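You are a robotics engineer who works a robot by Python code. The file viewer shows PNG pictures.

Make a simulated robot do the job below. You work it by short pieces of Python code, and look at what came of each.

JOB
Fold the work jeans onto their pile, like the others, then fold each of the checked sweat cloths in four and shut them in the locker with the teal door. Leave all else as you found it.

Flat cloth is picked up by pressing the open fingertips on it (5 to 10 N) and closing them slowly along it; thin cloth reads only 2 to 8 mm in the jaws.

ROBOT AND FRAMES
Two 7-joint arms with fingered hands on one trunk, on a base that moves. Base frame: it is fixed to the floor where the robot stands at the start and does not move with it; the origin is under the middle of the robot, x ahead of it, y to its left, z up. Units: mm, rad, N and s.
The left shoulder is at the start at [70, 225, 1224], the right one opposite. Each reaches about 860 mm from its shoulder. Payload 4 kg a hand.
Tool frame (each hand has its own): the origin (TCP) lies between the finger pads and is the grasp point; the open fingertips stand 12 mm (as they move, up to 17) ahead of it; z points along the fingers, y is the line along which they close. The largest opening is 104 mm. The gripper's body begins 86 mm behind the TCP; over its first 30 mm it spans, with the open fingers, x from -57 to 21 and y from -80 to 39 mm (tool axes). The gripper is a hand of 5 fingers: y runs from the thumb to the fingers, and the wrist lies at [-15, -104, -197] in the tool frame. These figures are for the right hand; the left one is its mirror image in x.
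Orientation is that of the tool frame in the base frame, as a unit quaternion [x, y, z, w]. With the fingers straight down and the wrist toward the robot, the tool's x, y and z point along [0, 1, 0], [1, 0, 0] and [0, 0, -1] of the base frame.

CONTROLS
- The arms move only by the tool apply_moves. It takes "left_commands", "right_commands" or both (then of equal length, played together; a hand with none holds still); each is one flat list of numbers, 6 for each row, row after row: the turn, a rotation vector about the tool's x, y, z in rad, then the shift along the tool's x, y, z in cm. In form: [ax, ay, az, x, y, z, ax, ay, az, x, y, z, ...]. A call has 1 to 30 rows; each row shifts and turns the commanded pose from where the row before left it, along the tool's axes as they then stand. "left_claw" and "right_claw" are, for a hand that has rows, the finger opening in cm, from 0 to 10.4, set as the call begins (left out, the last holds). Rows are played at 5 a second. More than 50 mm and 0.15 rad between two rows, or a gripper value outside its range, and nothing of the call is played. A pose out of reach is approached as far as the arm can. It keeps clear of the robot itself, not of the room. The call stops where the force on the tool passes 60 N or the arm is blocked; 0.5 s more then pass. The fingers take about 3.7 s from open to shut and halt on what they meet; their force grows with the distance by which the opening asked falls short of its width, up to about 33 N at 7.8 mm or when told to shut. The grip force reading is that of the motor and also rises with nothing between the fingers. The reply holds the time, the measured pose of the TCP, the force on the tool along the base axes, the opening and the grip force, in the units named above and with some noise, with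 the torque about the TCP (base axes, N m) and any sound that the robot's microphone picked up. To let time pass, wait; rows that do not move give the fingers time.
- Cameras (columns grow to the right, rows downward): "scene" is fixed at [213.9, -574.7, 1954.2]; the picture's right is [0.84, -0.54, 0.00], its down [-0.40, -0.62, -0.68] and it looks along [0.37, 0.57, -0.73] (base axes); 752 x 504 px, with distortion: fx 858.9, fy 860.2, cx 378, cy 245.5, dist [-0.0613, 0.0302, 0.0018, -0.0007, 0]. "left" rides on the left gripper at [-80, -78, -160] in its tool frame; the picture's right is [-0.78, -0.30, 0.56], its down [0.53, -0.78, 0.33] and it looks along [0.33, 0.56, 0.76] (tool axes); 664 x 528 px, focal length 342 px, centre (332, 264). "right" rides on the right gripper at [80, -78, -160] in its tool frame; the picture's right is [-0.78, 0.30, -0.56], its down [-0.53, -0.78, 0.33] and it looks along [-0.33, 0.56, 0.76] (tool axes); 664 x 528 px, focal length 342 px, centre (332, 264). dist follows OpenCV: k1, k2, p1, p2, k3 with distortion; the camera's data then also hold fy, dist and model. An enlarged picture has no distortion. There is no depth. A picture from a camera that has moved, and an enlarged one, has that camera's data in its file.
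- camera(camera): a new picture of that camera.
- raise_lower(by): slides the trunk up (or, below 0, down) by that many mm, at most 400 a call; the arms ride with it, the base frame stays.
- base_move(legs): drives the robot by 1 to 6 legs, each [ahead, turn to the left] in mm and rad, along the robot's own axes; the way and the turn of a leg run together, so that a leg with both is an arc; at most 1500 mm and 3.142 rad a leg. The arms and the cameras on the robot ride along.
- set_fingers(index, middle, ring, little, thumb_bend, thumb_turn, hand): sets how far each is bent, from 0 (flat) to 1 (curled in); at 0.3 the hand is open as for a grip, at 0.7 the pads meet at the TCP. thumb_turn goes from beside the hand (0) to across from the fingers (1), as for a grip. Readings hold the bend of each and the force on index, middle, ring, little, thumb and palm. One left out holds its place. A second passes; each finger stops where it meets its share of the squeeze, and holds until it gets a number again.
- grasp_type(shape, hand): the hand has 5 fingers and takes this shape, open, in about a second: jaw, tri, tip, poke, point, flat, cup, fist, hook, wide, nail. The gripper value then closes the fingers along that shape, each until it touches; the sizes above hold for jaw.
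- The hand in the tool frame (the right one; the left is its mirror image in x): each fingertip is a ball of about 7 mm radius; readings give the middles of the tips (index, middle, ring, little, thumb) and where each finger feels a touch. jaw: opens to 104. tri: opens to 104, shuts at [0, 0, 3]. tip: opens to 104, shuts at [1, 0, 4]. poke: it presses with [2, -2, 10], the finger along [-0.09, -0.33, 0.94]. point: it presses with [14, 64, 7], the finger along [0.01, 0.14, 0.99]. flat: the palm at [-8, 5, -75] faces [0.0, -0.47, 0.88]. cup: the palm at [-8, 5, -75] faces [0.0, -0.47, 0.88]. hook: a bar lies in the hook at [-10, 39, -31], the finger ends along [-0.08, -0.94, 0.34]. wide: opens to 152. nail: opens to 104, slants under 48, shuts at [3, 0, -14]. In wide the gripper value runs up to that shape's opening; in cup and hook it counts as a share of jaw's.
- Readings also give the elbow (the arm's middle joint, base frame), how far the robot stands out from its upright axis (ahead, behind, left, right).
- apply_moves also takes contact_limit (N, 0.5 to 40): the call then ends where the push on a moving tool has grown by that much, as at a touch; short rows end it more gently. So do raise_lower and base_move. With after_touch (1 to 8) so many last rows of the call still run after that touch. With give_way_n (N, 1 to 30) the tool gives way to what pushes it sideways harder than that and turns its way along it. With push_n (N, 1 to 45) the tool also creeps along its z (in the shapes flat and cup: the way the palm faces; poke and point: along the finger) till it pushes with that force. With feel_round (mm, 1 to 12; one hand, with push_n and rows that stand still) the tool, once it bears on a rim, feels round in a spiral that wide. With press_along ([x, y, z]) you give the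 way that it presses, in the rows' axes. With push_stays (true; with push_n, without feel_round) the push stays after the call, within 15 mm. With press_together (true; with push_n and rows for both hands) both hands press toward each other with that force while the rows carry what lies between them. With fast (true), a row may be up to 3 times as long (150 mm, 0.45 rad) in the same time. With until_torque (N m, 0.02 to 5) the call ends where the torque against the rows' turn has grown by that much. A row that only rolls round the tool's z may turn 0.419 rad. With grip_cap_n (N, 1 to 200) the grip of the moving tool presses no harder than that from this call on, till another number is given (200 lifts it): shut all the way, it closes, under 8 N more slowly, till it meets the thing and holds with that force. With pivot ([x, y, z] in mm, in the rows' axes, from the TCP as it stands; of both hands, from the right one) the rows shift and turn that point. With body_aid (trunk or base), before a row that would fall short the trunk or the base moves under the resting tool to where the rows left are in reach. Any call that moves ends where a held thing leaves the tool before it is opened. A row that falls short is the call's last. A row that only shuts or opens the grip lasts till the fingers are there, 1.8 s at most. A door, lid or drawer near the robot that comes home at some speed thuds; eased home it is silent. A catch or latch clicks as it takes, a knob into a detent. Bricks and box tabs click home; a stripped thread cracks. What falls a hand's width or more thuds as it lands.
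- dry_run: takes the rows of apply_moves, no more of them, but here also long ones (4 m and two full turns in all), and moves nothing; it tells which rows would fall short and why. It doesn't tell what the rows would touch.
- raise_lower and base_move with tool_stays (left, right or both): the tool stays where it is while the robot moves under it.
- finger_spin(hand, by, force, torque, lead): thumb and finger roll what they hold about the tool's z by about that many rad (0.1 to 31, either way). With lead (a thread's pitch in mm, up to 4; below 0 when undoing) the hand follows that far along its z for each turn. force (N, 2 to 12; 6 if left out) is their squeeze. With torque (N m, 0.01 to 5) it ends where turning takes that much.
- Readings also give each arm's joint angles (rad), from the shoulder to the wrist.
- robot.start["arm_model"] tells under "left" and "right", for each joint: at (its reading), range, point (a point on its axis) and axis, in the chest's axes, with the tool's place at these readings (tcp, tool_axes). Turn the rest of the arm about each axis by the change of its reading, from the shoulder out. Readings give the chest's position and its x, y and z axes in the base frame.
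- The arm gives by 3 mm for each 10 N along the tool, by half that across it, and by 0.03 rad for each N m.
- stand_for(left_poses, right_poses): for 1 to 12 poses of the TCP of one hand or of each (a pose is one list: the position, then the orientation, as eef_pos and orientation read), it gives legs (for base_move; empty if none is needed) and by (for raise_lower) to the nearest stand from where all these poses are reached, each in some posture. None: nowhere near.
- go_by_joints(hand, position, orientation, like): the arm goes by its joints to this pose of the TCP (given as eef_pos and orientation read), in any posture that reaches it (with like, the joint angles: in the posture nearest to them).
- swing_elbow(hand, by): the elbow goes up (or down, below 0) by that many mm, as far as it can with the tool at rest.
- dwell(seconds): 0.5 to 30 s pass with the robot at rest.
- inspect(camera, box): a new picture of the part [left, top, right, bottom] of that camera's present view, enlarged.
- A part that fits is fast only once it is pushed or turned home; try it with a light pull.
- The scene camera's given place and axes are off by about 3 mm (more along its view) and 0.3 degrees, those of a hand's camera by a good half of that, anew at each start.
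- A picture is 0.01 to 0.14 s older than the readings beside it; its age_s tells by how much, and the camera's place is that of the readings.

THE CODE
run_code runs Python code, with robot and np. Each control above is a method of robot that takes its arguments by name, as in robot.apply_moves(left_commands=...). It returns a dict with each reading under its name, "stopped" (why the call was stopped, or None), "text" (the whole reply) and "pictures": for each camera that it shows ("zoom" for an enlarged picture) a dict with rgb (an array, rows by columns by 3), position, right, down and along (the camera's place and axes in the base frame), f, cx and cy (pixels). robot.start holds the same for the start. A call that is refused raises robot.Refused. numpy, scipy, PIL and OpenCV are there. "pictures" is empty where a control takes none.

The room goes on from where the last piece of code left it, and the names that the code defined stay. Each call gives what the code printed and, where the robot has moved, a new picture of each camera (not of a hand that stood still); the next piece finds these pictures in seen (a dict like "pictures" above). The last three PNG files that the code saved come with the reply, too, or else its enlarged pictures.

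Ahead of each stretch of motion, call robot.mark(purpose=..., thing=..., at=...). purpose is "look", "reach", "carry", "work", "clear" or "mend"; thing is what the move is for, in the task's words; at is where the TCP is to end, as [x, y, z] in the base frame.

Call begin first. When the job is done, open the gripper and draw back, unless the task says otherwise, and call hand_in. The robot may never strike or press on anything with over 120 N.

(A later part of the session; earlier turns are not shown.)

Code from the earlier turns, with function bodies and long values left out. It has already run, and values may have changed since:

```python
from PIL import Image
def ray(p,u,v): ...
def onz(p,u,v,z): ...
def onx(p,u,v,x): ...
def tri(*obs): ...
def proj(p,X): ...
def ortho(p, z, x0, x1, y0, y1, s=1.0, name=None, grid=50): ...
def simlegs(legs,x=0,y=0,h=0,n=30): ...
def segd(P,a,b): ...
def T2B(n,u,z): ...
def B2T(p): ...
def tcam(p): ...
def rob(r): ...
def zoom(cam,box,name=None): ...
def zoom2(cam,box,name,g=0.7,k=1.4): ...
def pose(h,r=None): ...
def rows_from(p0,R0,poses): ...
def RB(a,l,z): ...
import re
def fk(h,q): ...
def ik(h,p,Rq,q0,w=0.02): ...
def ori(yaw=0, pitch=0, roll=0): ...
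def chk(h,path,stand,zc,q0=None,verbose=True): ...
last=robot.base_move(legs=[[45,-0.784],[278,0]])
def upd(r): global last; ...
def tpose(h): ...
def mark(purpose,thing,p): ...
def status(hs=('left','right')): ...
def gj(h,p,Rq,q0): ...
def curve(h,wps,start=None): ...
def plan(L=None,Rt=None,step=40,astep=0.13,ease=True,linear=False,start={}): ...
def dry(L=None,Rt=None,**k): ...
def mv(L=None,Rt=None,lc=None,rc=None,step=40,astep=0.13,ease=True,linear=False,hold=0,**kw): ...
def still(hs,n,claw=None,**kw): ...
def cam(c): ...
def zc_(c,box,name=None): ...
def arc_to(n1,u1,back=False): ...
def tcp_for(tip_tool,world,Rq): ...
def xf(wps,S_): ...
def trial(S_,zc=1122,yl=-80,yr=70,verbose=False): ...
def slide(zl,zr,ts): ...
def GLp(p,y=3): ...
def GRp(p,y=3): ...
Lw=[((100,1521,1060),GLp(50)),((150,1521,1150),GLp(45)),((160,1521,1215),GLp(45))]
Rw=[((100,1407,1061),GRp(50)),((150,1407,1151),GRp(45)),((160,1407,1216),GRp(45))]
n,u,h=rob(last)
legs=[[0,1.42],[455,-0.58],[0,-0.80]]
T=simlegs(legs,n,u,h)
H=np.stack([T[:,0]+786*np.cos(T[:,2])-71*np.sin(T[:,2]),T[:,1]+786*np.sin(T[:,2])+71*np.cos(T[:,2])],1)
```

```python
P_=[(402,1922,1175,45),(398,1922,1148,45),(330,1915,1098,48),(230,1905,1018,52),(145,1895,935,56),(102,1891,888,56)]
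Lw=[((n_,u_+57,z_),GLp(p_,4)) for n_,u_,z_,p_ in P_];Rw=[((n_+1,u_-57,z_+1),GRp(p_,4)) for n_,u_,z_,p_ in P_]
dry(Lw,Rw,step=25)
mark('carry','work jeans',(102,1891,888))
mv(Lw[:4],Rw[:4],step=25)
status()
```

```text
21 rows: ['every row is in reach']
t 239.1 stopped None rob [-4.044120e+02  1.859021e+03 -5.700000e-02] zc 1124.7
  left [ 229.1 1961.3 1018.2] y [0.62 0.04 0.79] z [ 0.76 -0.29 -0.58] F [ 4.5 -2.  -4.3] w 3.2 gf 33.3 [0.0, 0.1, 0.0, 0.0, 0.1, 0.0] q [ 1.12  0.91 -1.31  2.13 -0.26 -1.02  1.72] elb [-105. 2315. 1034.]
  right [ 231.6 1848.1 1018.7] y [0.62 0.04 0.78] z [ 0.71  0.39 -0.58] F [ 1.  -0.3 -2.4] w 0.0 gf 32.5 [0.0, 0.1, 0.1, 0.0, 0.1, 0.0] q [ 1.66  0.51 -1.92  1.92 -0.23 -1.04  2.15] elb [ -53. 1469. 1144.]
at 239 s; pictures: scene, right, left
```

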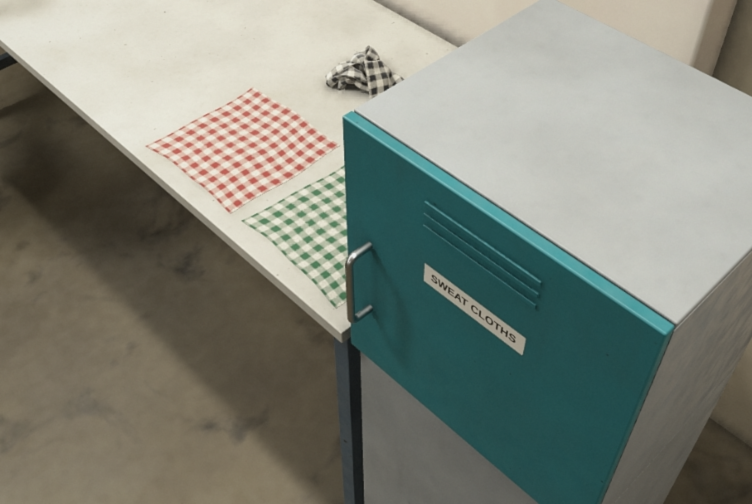

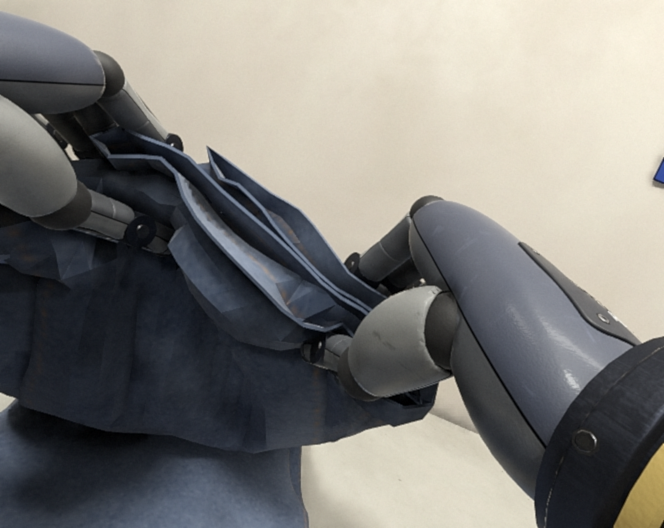

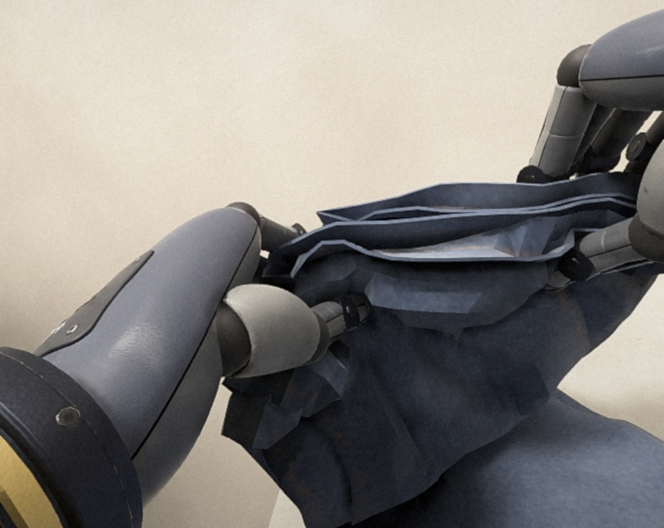

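```python
print(onz(cam('right'),302,449,848).round(),onz(cam('left'),553,388,848).round(),onz(cam('left'),280,490,848).round())
mv(Lw[4:],Rw[4:],step=20)
status()
Lc=cam('left');Rc=cam('right')
a=ortho(Lc,847,-30,450,1700,2150,1.2,grid=50);b=ortho(Rc,847,-30,450,1700,2150,1.2,grid=50)
Image.fromarray(np.hstack([a,b])).save('b.png')
```

```text
[ 392. 1813.  848.] [ 375. 1820.  848.] [ 361. 2110.  848.]
t 242.5 stopped None rob [-4.044120e+02  1.859021e+03 -5.700000e-02] zc 1124.1
  left [ 103.3 1947.3  888.2] y [0.55 0.04 0.83] z [ 0.81 -0.28 -0.52] F [ 4.3  0.9 -0.7] w 3.4 gf 32.9 [0.1, 0.0, 0.1, 0.1, 0.0, 0.0] q [ 0.72  0.9  -1.53  2.26 -0.95 -1.27  1.94] elb [-158. 2316.  959.]
  right [ 103.7 1834.1  888.1] y [0.55 0.04 0.83] z [ 0.76  0.4  -0.52] F [ 3.9  0.4 -0.9] w 0.0 gf 32.8 [0.0, 0.0, 0.1, 0.0, 0.0, 0.1] q [ 1.31  0.53 -2.13  2.12 -0.75 -1.44  2.2 ] elb [ -69. 1462. 1039.]
at 243 s; pictures: scene, right, left, b.png
```

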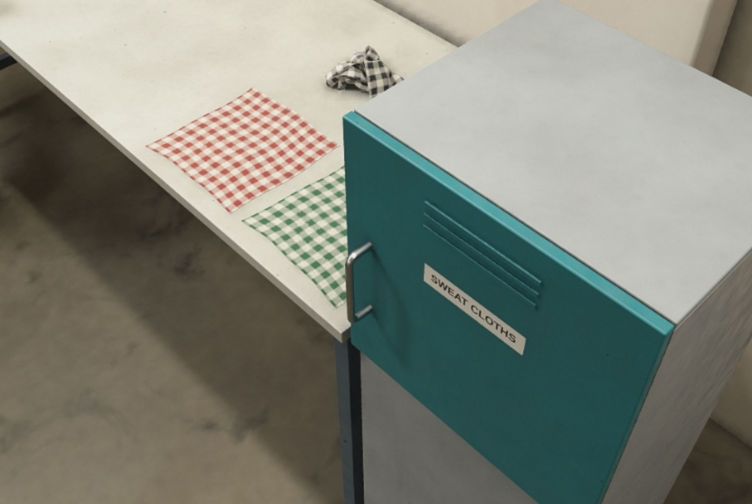

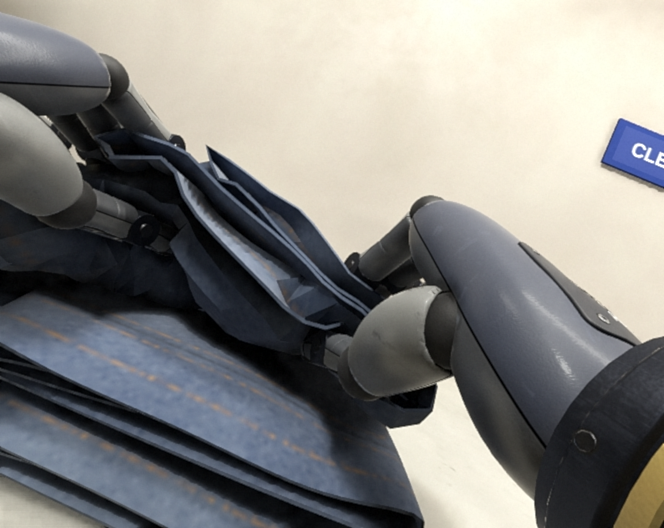

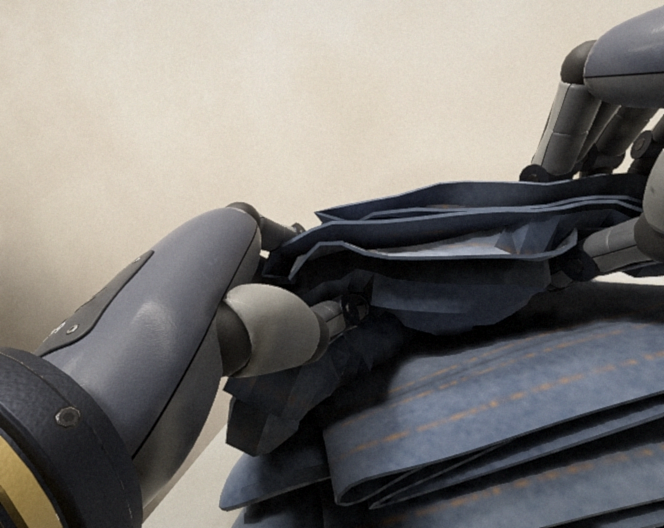

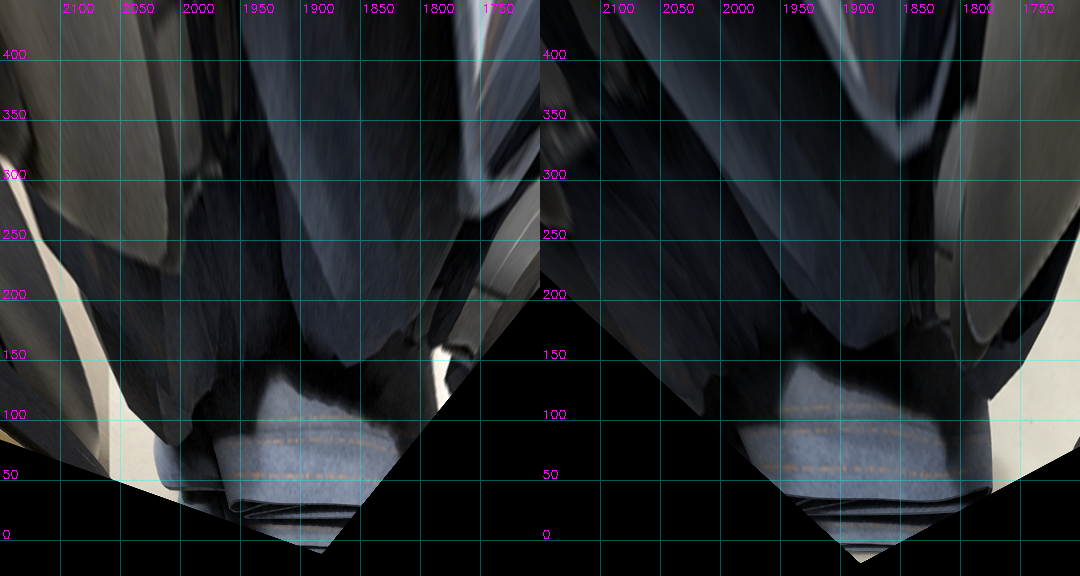

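```python
mv([((97,1947,880),GLp(56,4))],[((97,1834,880),GRp(56,4))],step=8)
mark('clear','work jeans',(-60,1890,1000))
mv([((103,1947,888),GLp(56,4))],[((103,1834,888),GRp(56,4))],lc=44,rc=44,step=1.4,ease=False)
mv([((50,1950,884),GLp(56,4)),((0,1955,884),GLp(54,4))],[((50,1831,884),GRp(56,4)),((0,1826,884),GRp(54,4))],step=14)
status()
mv([((-15,1990,960),ori(0,35,-12)),((40,2040,1040),ori(-5,10,-5))],[((-15,1790,960),ori(5,35,12)),((40,1740,1040),ori(10,10,5))],step=35)
status()
Lc=cam('left');Rc=cam('right')
a=ortho(Lc,868,-30,470,1700,2150,1.3,grid=50);b=ortho(Rc,868,-30,470,1700,2150,1.3,grid=50)
Image.fromarray(np.hstack([a,b])).save('b.png')
```

```text
STOP stopped in row 9 (left hand): the held thing left the tool; the commanded pose is now the measured one
t 247.7 stopped stopped in row 9 (left hand): the held thing left the tool; the commanded pose is now the measured one rob [-4.044120e+02  1.859021e+03 -5.700000e-02] zc 1124.6
  left [   5.4 1954.3  884.4] y [0.58 0.04 0.81] z [ 0.78 -0.29 -0.55] F [ 2.7 -1.8 -0.7] w 42.6 gf 0.1 [0.0, 0.1, 0.1, 0.0, 0.1, 0.0] q [ 0.55  0.95 -1.65  2.46 -1.15 -1.43  1.86] elb [-196. 2328.  947.]
  right [   6.3 1827.   882.8] y [0.58 0.04 0.81] z [ 0.74  0.39 -0.55] F [ 1.4  0.5 -0.9] w 44.8 gf 0.1 [0.0, 0.1, 0.1, 0.0, 0.1, 0.1] q [ 1.11  0.58 -2.14  2.35 -0.91 -1.61  2.  ] elb [ -99. 1449.  989.]
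t 249.0 stopped None rob [-4.044120e+02  1.859021e+03 -5.700000e-02] zc 1124.5
  left [1.1000e+00 1.9575e+03 8.9160e+02] y [0.61 0.04 0.79] z [ 0.77 -0.29 -0.58] F [ 2.7 -2.2 -1.5] w 44.1 gf 0.0 [0.0, 0.0, 0.1, 0.0, 0.1, 0.0] q [ 0.56  0.97 -1.64  2.51 -1.1  -1.44  1.82] elb [-199. 2333.  952.]
  right [-6.0000e-01  1.8219e+03  8.9480e+02] y [0.62 0.05 0.78] z [ 0.71  0.38 -0.59] F [-0.2 -0.2 -2.1] w 44.8 gf 0.0 [0.1, 0.1, 0.0, 0.0, 0.0, 0.0] q [ 1.13  0.6  -2.1   2.43 -0.83 -1.62  1.94] elb [-101. 1443.  995.]
at 249 s; pictures: scene, right, left, b.png
```

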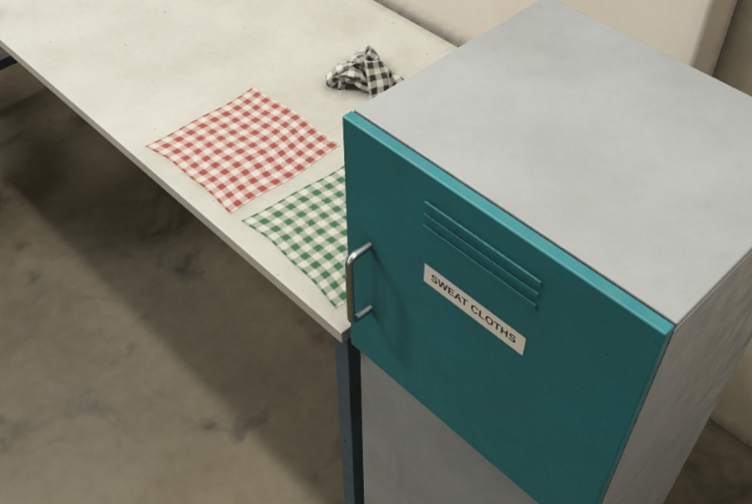

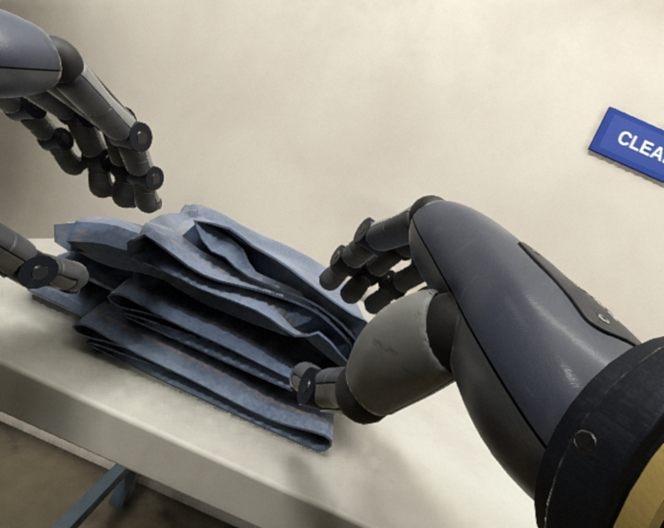

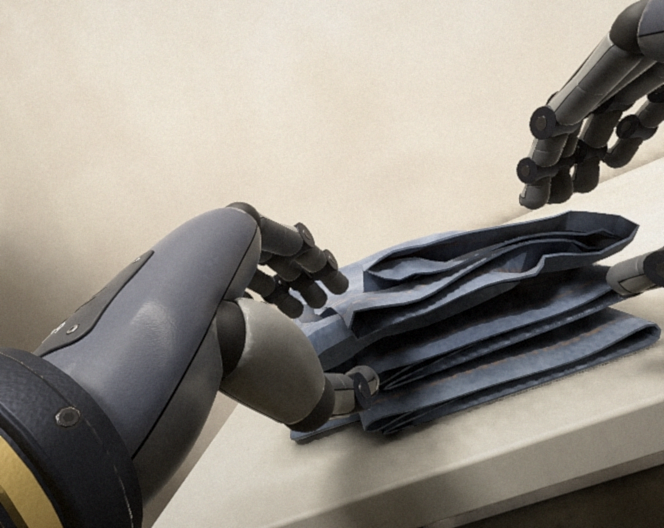

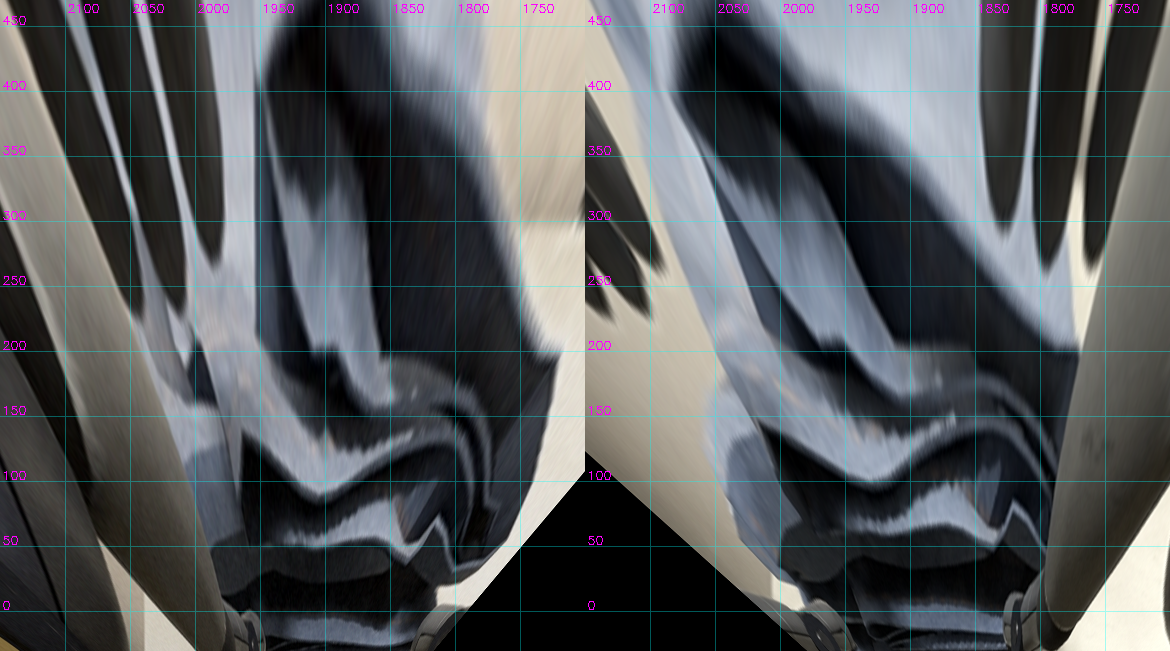

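```python
def mv(L=None,Rt=None,lc=None,rc=None,step=40,astep=0.13,ease=True,linear=False,hold=0,resume=True,**kw):
    o=plan(L,Rt,step,astep,ease,linear)
    n=len(list(o.values())[0][1]);i=0;first=True
    while True:
        j=min(i+30-(hold if i+30>=n else 0),n)
        a={}
        for h,v in o.items():
            p0,R0=tpose(h)
            a[h+'_commands']=rows_from(p0,R0,v[1][i:j])+([0.]*6*hold if j==n else [])
        if first:
            if lc is not None: a['left_claw']=lc/10
            if rc is not None: a['right_claw']=rc/10
        first=False
        r=upd(robot.apply_moves(**a,**kw))
        if r['stopped']:
            print('STOP',r['stopped'])
            m=re.search(r'row (\d+)',r['stopped'])
            if resume and 'left the tool' in r['stopped'] and m and max(last[h+'_finger_force'] for h in o)<5:
                e=[max(np.linalg.norm(v[1][k][0]-tpose(h)[0]) for h,v in o.items()) for k in range(i,j)]
                i=i+int(np.argmin(e))+(1 if min(e)<max(49-step,4) else 0)
                if i<n: continue
            break
        if any(np.linalg.norm(v[1][j-1][0]-tpose(h)[0])>(25 if 'push_n' in kw else 10) for h,v in o.items()):
            print('SHORT',[l for l in r['text'].split('\n') if 'short' in l]);break
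        if j==n: break
        i=j
    return r
upd(robot.base_move(legs=[[-130,0]]))
mv([((-70,2000,980),ori(0,32,-12)),((20,2050,1060),ori(-8,10,-5))],[((-70,1790,980),ori(5,32,12)),((20,1730,1060),ori(12,10,5))],step=40)
status()
Lc=cam('left');Rc=cam('right')
a=ortho(Lc,868,-30,470,1700,2150,1.3,grid=50);b=ortho(Rc,868,-30,470,1700,2150,1.3,grid=50)
Image.fromarray(np.hstack([a,b])).save('b.png')
```

```text
SHORT ['left hand out of reach, approached as far as the arm can: row 1 (row 1: joint 4 at its end (1 is at the shoulder); short by 17.0 mm and 0.052 rad)']
t 251.0 stopped None rob [-5.250860e+02  1.862918e+03 -5.300000e-02] zc 1124.5
  left [-127.5 1964.5  891.6] y [0.61 0.04 0.79] z [ 0.77 -0.28 -0.58] F [ 5.1 -1.3 -0.7] w 44.1 gf 0.1 [0.1, 0.1, 0.0, 0.1, 0.0, 0.0] q [ 0.56  0.97 -1.64  2.51 -1.1  -1.44  1.82] elb [-328. 2339.  952.]
  right [-121.7 1824.   909.7] y [0.66 0.05 0.75] z [ 0.69  0.36 -0.64] F [ 0.3  0.6 -2.1] w 44.8 gf 0.0 [0.0, 0.1, 0.0, 0.1, 0.0, 0.1] q [ 1.18  0.62 -2.04  2.48 -0.69 -1.6   1.91] elb [-227. 1444. 1009.]
at 251 s; pictures: scene, right, left, b.png
```

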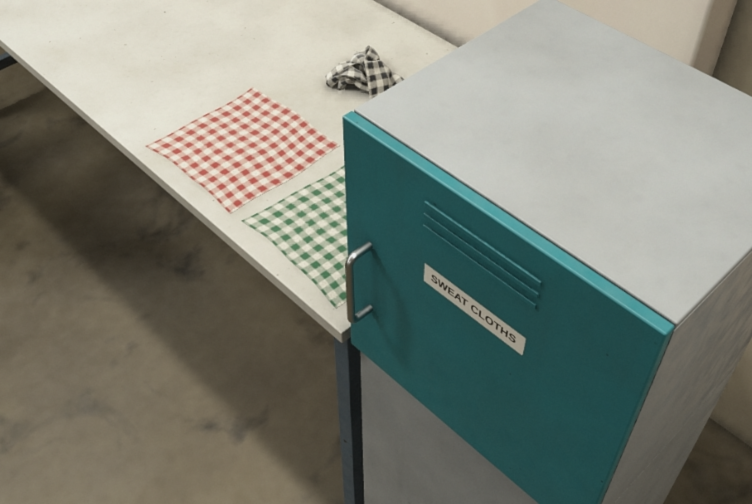

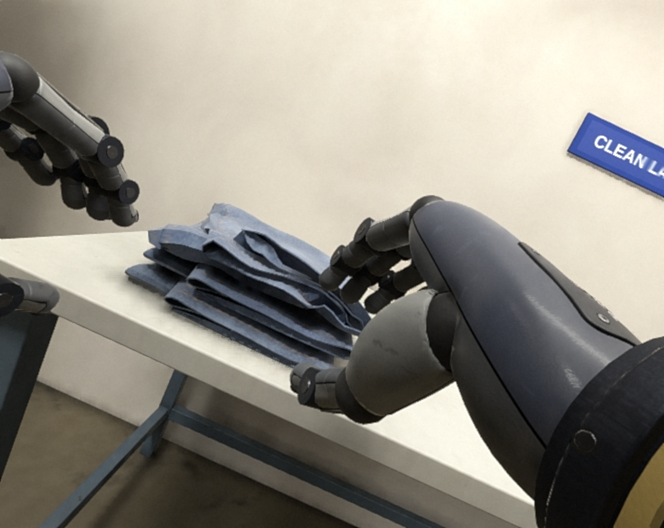

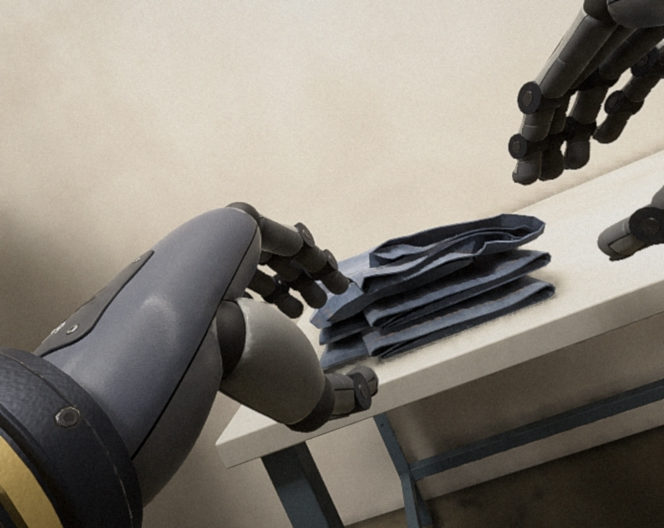

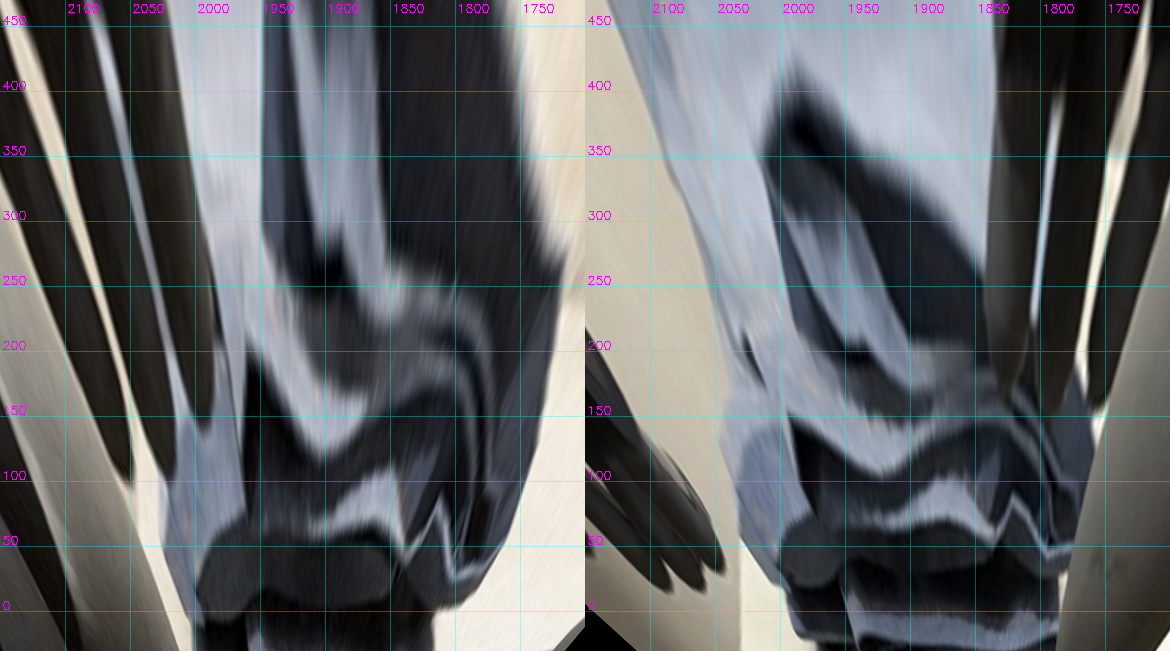

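```python
Lw=[((-70,1975,905),GLp(50,3)),((0,2010,990),ori(0,30,-12)),((50,2050,1060),ori(-8,10,-5))]
Rw=[((-70,1815,922),GRp(47,3)),((0,1780,995),ori(5,30,12)),((50,1730,1060),ori(12,10,5))]
o=dry(Lw,Rw)
mv(Lw,Rw)
status()
Lc=cam('left');Rc=cam('right')
a=ortho(Lc,868,-30,470,1700,2150,1.3,grid=50);b=ortho(Rc,868,-30,470,1700,2150,1.3,grid=50)
Image.fromarray(np.hstack([a,b])).save('b.png')
```

```text
9 rows: ['every row is in reach']
t 253.3 stopped None rob [-5.250860e+02  1.862918e+03 -5.300000e-02] zc 1125.4
  left [  50.6 2050.1 1060.8] y [ 0.98 -0.14  0.17] z [ 0.16 -0.11 -0.98] F [ 3.  -0.3 -0.6] w 44.1 gf 0.1 [0.0, 0.0, 0.0, 0.0, 0.1, 0.0] q [ 1.52  1.01 -1.16  1.99  1.13 -1.33  0.9 ] elb [-241. 2343. 1125.]
  right [  50.7 1730.4 1060.3] y [0.96 0.21 0.18] z [ 0.15  0.12 -0.98] F [-1.   1.  -1.2] w 44.7 gf 0.0 [0.0, 0.0, 0.0, 0.0, 0.1, 0.0] q [ 2.    0.76 -1.77  1.88  1.26 -1.    1.04] elb [-248. 1411. 1227.]
at 253 s; pictures: scene, right, left, b.png
```

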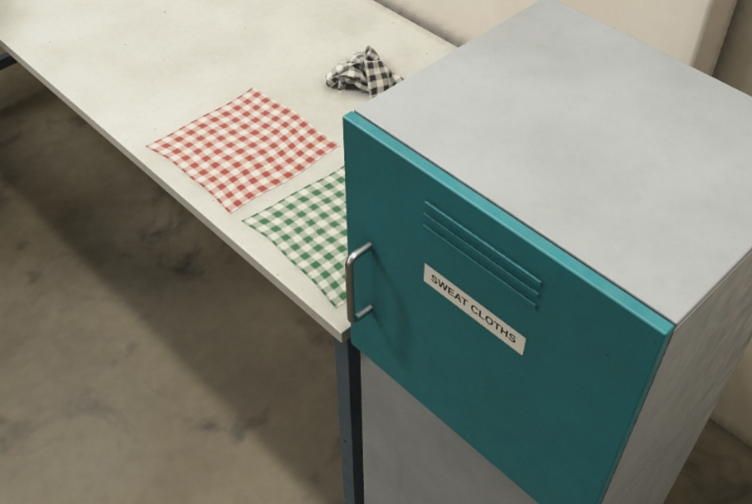

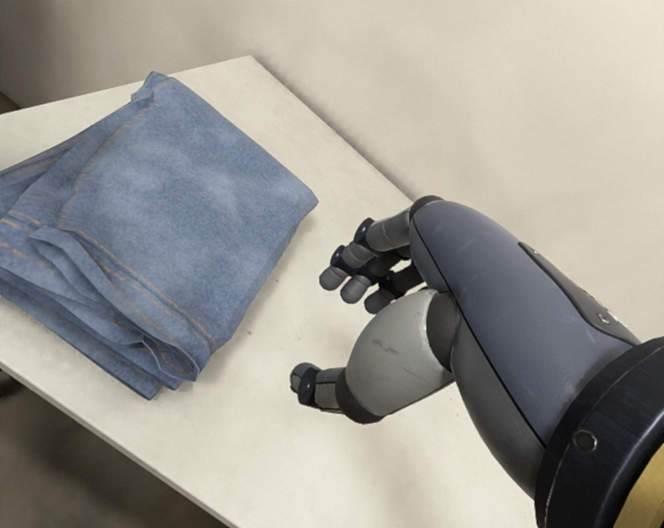

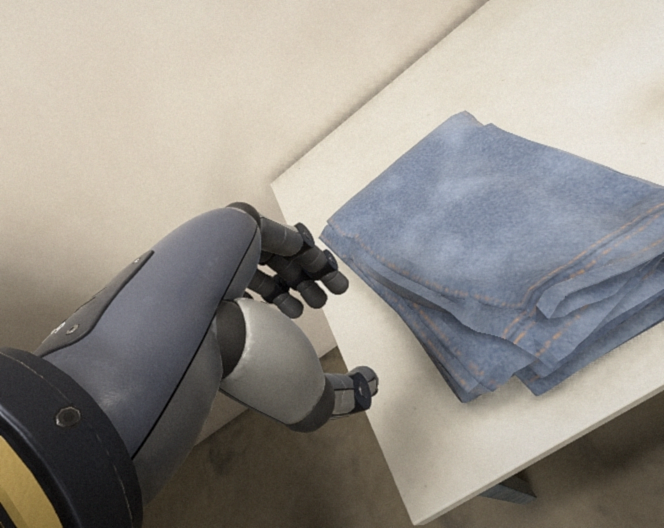

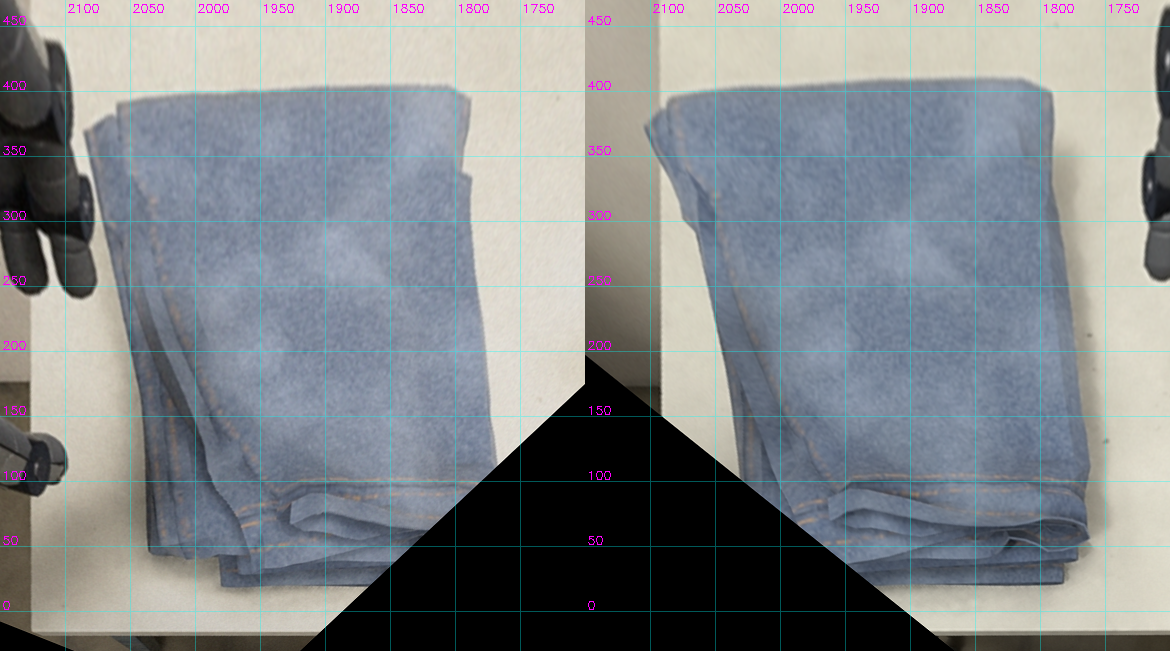

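```python
za=zc_('left',[490,230,664,370],'a.png');zb=zc_('right',[0,180,220,400],'b.png')
print(tri((Lc,537,305),(Rc,30,236)),tri((Lc,467,111),(Rc,318,203)),tri((Lc,328,222),(Rc,154,71)))
```

```text
(array([  57.5, 1935.9,  915. ]), [5.1, 5.1]) (array([ 385.9, 1789.5,  872. ]), [1.7, 1.7]) (array([ 303.4, 2048.6,  926.8]), [2.9, 2.9])
at 253 s; pictures: a.png, b.png
```

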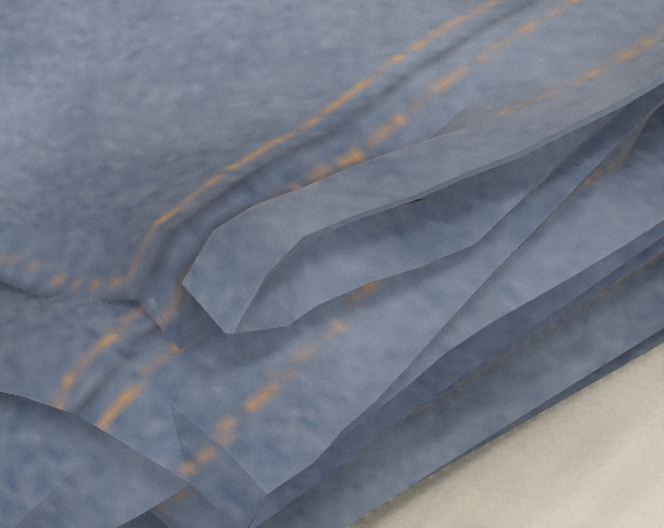

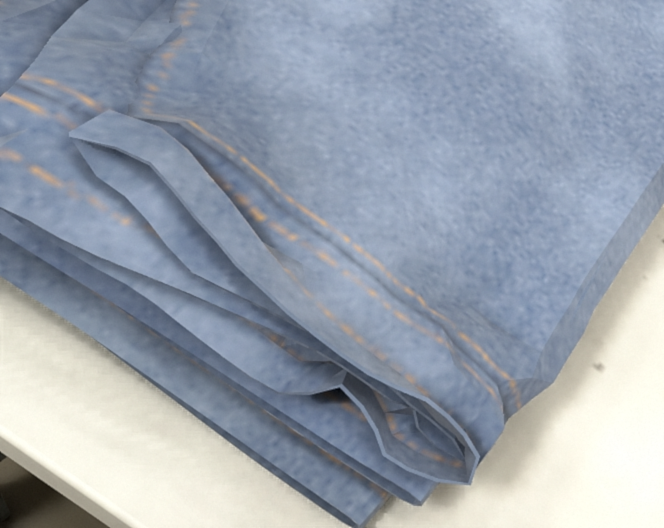

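```python
print('tip',tri((za,228,333),(zb,70,137)),'crimp',tri((za,183,284),(zb,107,111)),'edge',tri((za,303,237),(zb,152,165)),'stitch',tri((za,160,222),(zb,190,122)),'low stitch',tri((za,118,410),(zb,12,101)))
```

```text
tip (array([  51.6, 1936.1,  911.2]), [0.8, 0.8]) crimp (array([  64. , 1936. ,  915.4]), [0.9, 0.9]) edge (array([  58.5, 1912.1,  915.8]), [1.0, 1.0]) stitch (array([  85.7, 1926.1,  900.9]), [1.2, 1.2]) low stitch (array([  54.2, 1962.4,  900.3]), [0.5, 0.5])
at 253 s; pictures: none, as the robot has not moved
```

```python
OSm=ori(0,-12,-4)
p1=tcp_for([5,30,3.6],[112,1922,898],OSm);p2=tcp_for([5,30,3.6],[35,1922,899],OSm)
Lw=[(p1+[0,25,70],ori(-3,-5,-4)),(p1,OSm),(p2,OSm),(p2+[-10,20,50],ori(0,-5,-4)),((10,2040,1050),ori(-8,8,-5))]
dry(Lw,step=25)
mark('work','work jeans',p2)
mv(Lw[:2],step=35);mv(Lw[2:3],step=14)
mark('clear','work jeans',(10,2040,1050))
mv(Lw[3:],step=40)
status(('left',))
za=zc_('left',[400,150,664,370],'a.png');zb=zc_('right',[0,60,330,410],'b.png')
```

```text
21 rows: ['every row is in reach']
t 258.8 stopped None rob [-5.249880e+02  1.862899e+03 -5.300000e-02] zc 1124.0
  left [  10.1 2040.5 1049.9] y [ 0.98 -0.13  0.14] z [ 0.12 -0.1  -0.99] F [ 0.9 -2.6 -0.7] w 44.3 gf 0.1 [0.0, 0.0, 0.1, 0.0, 0.0, 0.0] q [ 1.55  1.04 -1.18  2.12  1.15 -1.39  1.  ] elb [-249. 2350. 1127.]
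at 259 s; pictures: scene, left, a.png, b.png
```

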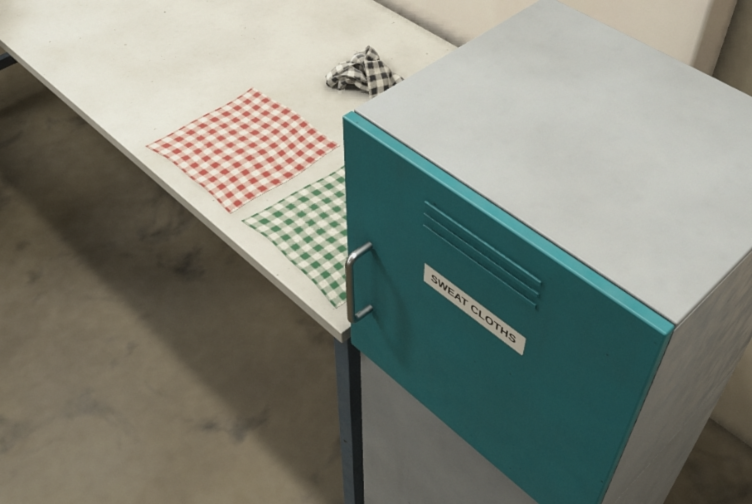

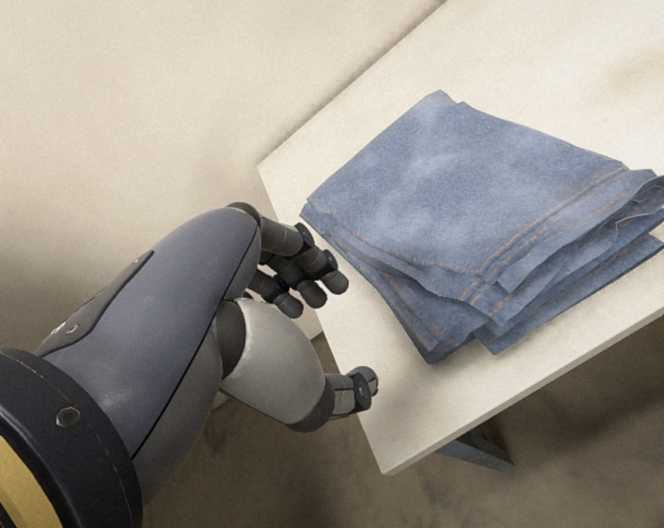

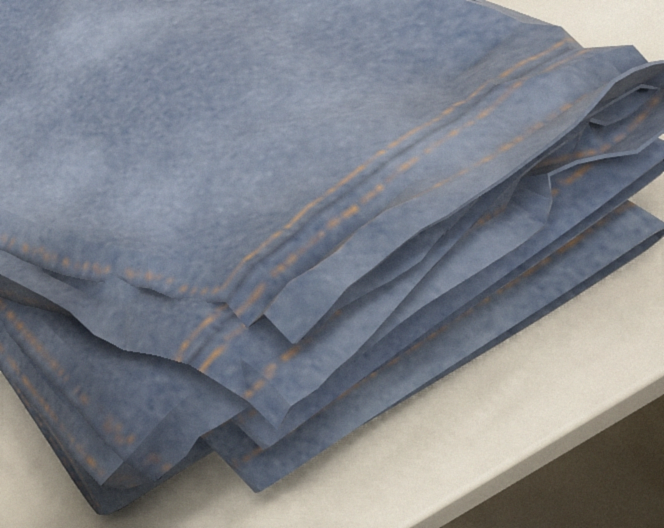

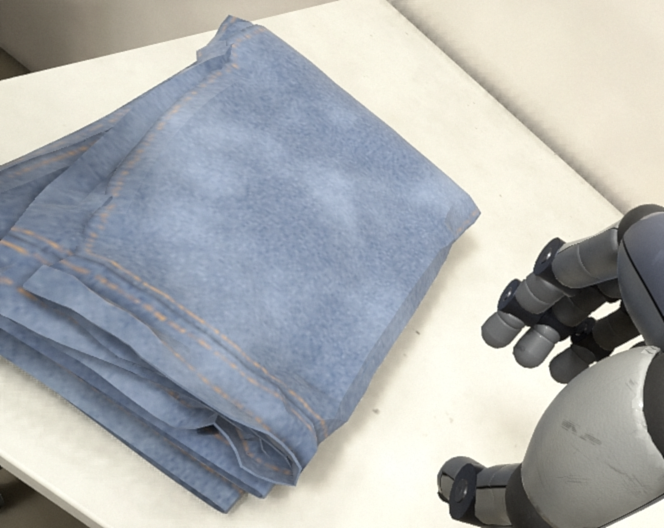

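```python
mark('reach','red sweat cloth',(190,500,1050))
upd(robot.base_move(legs=[[0,-1.63]]));print(rob(last))
leg=arc_to(-655,800);print(leg,rob(last)[2]+leg[1])
upd(robot.base_move(legs=[leg]))
status()
```

```text
[-5.26997294e+02  1.86461404e+03 -1.67698622e+00]
[1072.3139820516074, -0.026939233052227785] -1.7039254507716042
t 268.8 stopped None rob [-663.855  785.298   -1.712] zc 1124.0
  left [-534.2  233.  1050.1] y [-0.22 -0.97  0.14] z [-0.11 -0.11 -0.99] F [-0.3 -1.2  0. ] w 44.3 gf 0.1 [0.1, 0.1, 0.0, 0.0, 0.0, 0.1] q [ 1.54  1.04 -1.18  2.12  1.15 -1.39  1.  ] elb [-202.  464. 1127.]
  right [-846.   219.7 1060.3] y [ 0.12 -0.98  0.18] z [ 0.1  -0.17 -0.98] F [ 0.8  0.5 -1.5] w 44.7 gf 0.2 [0.0, 0.0, 0.0, 0.0, 0.0, 0.0] q [ 2.    0.76 -1.76  1.88  1.26 -1.    1.04] elb [-1138.   545.  1225.]
at 269 s; pictures: scene, right, left
```

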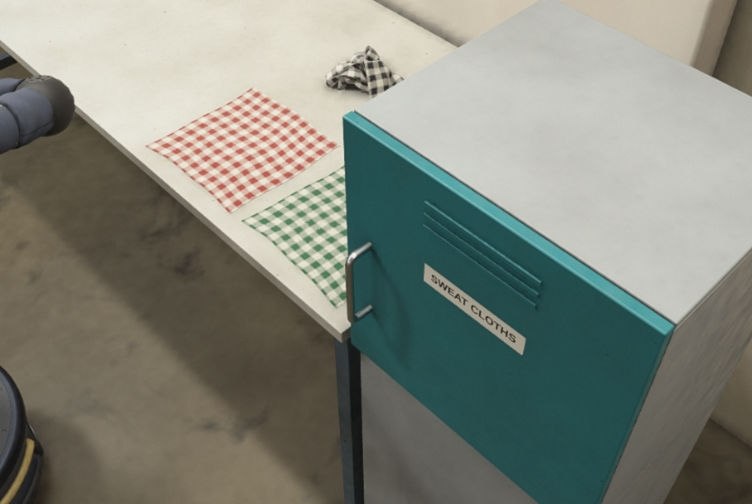

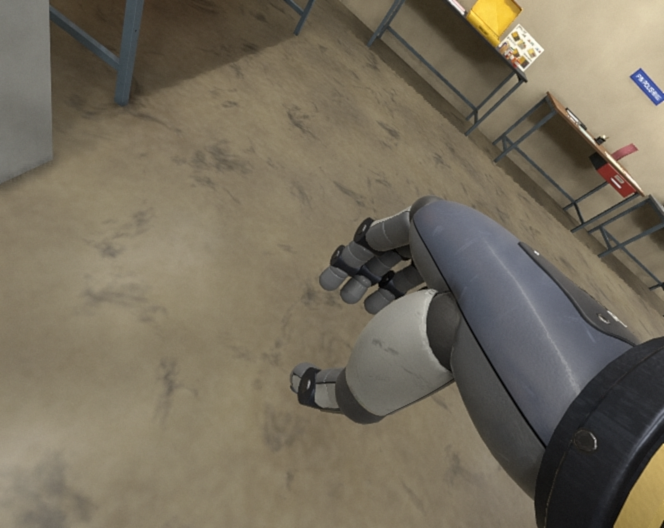

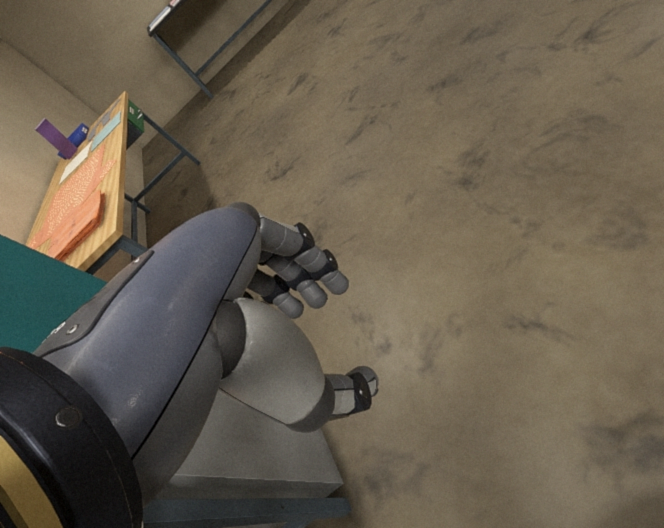

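```python
zoom('left',[10,85,170,280],'a.png');zoom('left',[50,100,150,190],'b.png')
n,u,h=rob(last)
for legs in ([[470,1.712]],):
    T=simlegs(legs,n,u,h);print(T[-1].round(2))
    for k,(px,py,r_) in {'lhand':(610,215,50),'rhand':(620,-115,50),'relbow':(305,-435,70),'lelbow':(255,505,70)}.items():
        P=np.stack([T[:,0]+px*np.cos(T[:,2])-py*np.sin(T[:,2]),T[:,1]+px*np.sin(T[:,2])+py*np.cos(T[:,2])],1)
        print(k,round(min(segd(P,(-45,-20),(-45,-500)).min(),segd(P,(-45,-20),(450,-20)).min())-r_))
```

```text
[-392.01  472.09    0.  ]
lhand 179
rhand 60
relbow 1
lelbow 442
at 269 s; pictures: a.png, b.png
```

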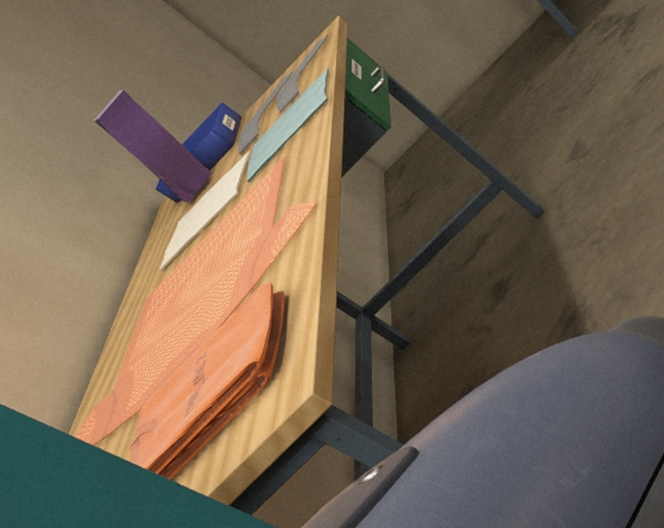

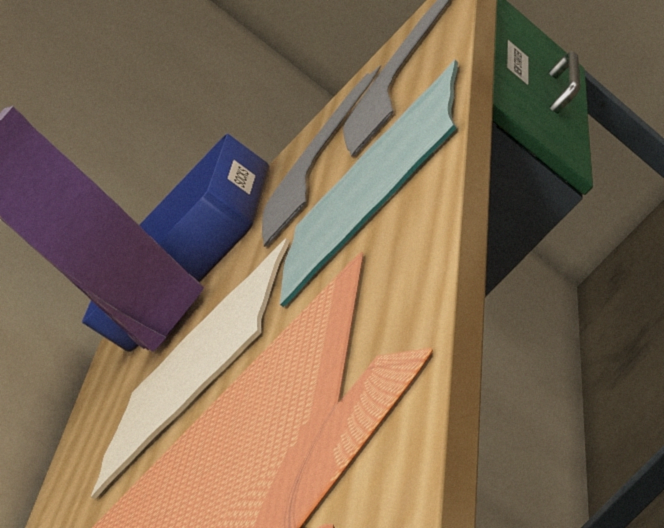

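```python
SC0=zc_('scene',[130,30,430,260]); SC0b=zc_('scene',[310,30,420,110],'a.png')
upd(robot.base_move(legs=[[325,1.712],[200,0]]))
status()
Lc=cam('left');Rc=cam('right')
a=ortho(Lc,803,-30,750,-50,850,0.8,grid=50);b=ortho(Rc,803,-30,750,-50,850,0.8,grid=50)
Image.fromarray(np.hstack([a,b])).save('b.png')
```

```text
t 275.2 stopped None rob [-2.76961e+02  5.83976e+02  3.10000e-02] zc 1124.0
  left [ 244.4  797.9 1050.1] y [ 0.99 -0.06  0.14] z [ 0.13 -0.09 -0.99] F [ 2.  -0.4  0.9] w 44.3 gf 0.0 [0.1, 0.0, 0.0, 0.0, 0.1, 0.0] q [ 1.54  1.04 -1.17  2.12  1.15 -1.39  1.  ] elb [ -38. 1086. 1127.]
  right [ 309.7  492.6 1060.6] y [0.94 0.28 0.18] z [ 0.15  0.13 -0.98] F [-0.9  1.  -1. ] w 44.7 gf 0.2 [0.0, 0.1, 0.0, 0.0, 0.1, 0.0] q [ 2.    0.76 -1.76  1.88  1.26 -1.    1.04] elb [  37.  151. 1225.]
at 275 s; pictures: scene, right, left, a.png, b.png
```

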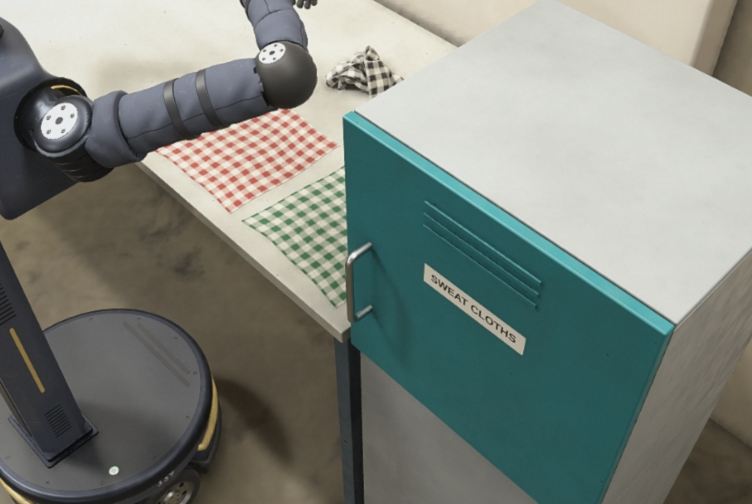

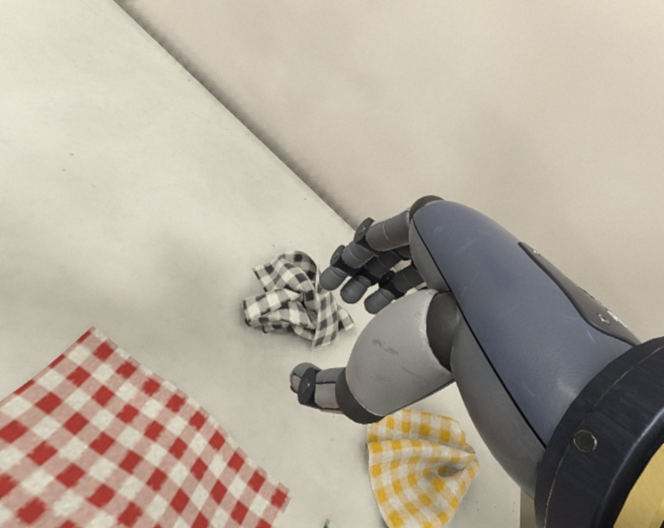

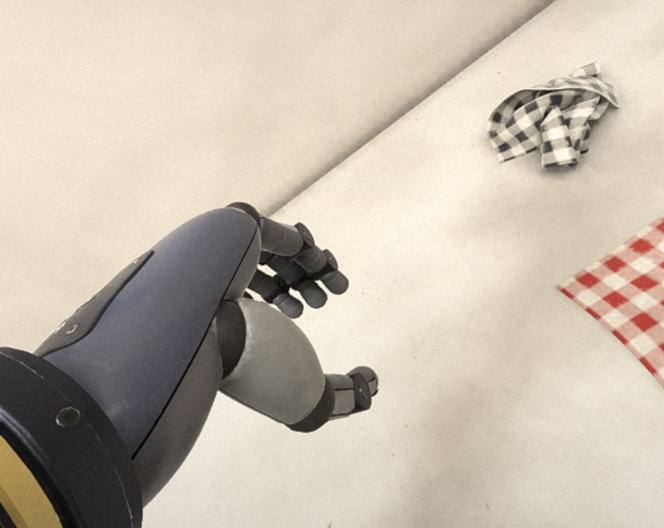

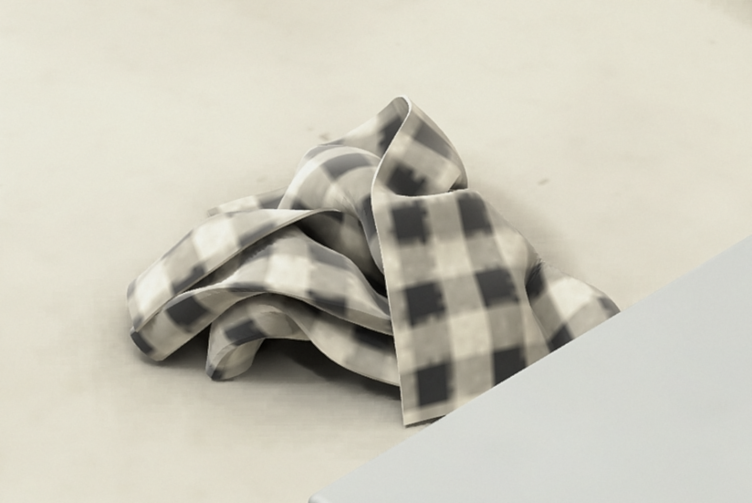

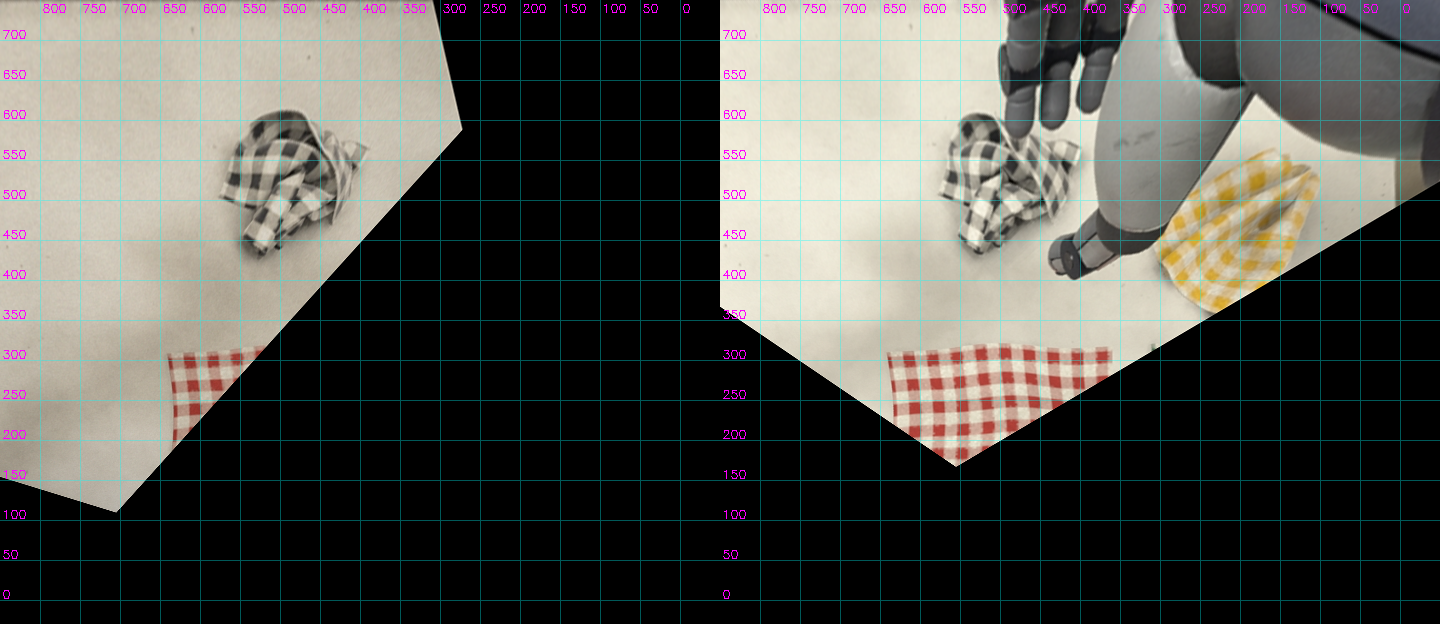

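```python
zr9=zc_('right',[0,300,320,528])
zblk_r=zc_('right',[230,235,370,360]);zblk_l=zc_('left',[475,50,635,180]);zyel_r=zc_('right',[355,395,500,528])
Image.fromarray(np.hstack([zblk_l['rgb'],zblk_r['rgb']])).save('a.png')
a=ortho(SC0,804,-30,370,280,700,1.6,grid=50);b=ortho(zr9,804,-30,370,280,700,1.6,grid=50)
Image.fromarray(np.hstack([a,b])).save('b.png')
Image.fromarray(zyel_r['rgb']).save('c.png')
```

```text
at 275 s; pictures: a.png, b.png, c.png
```

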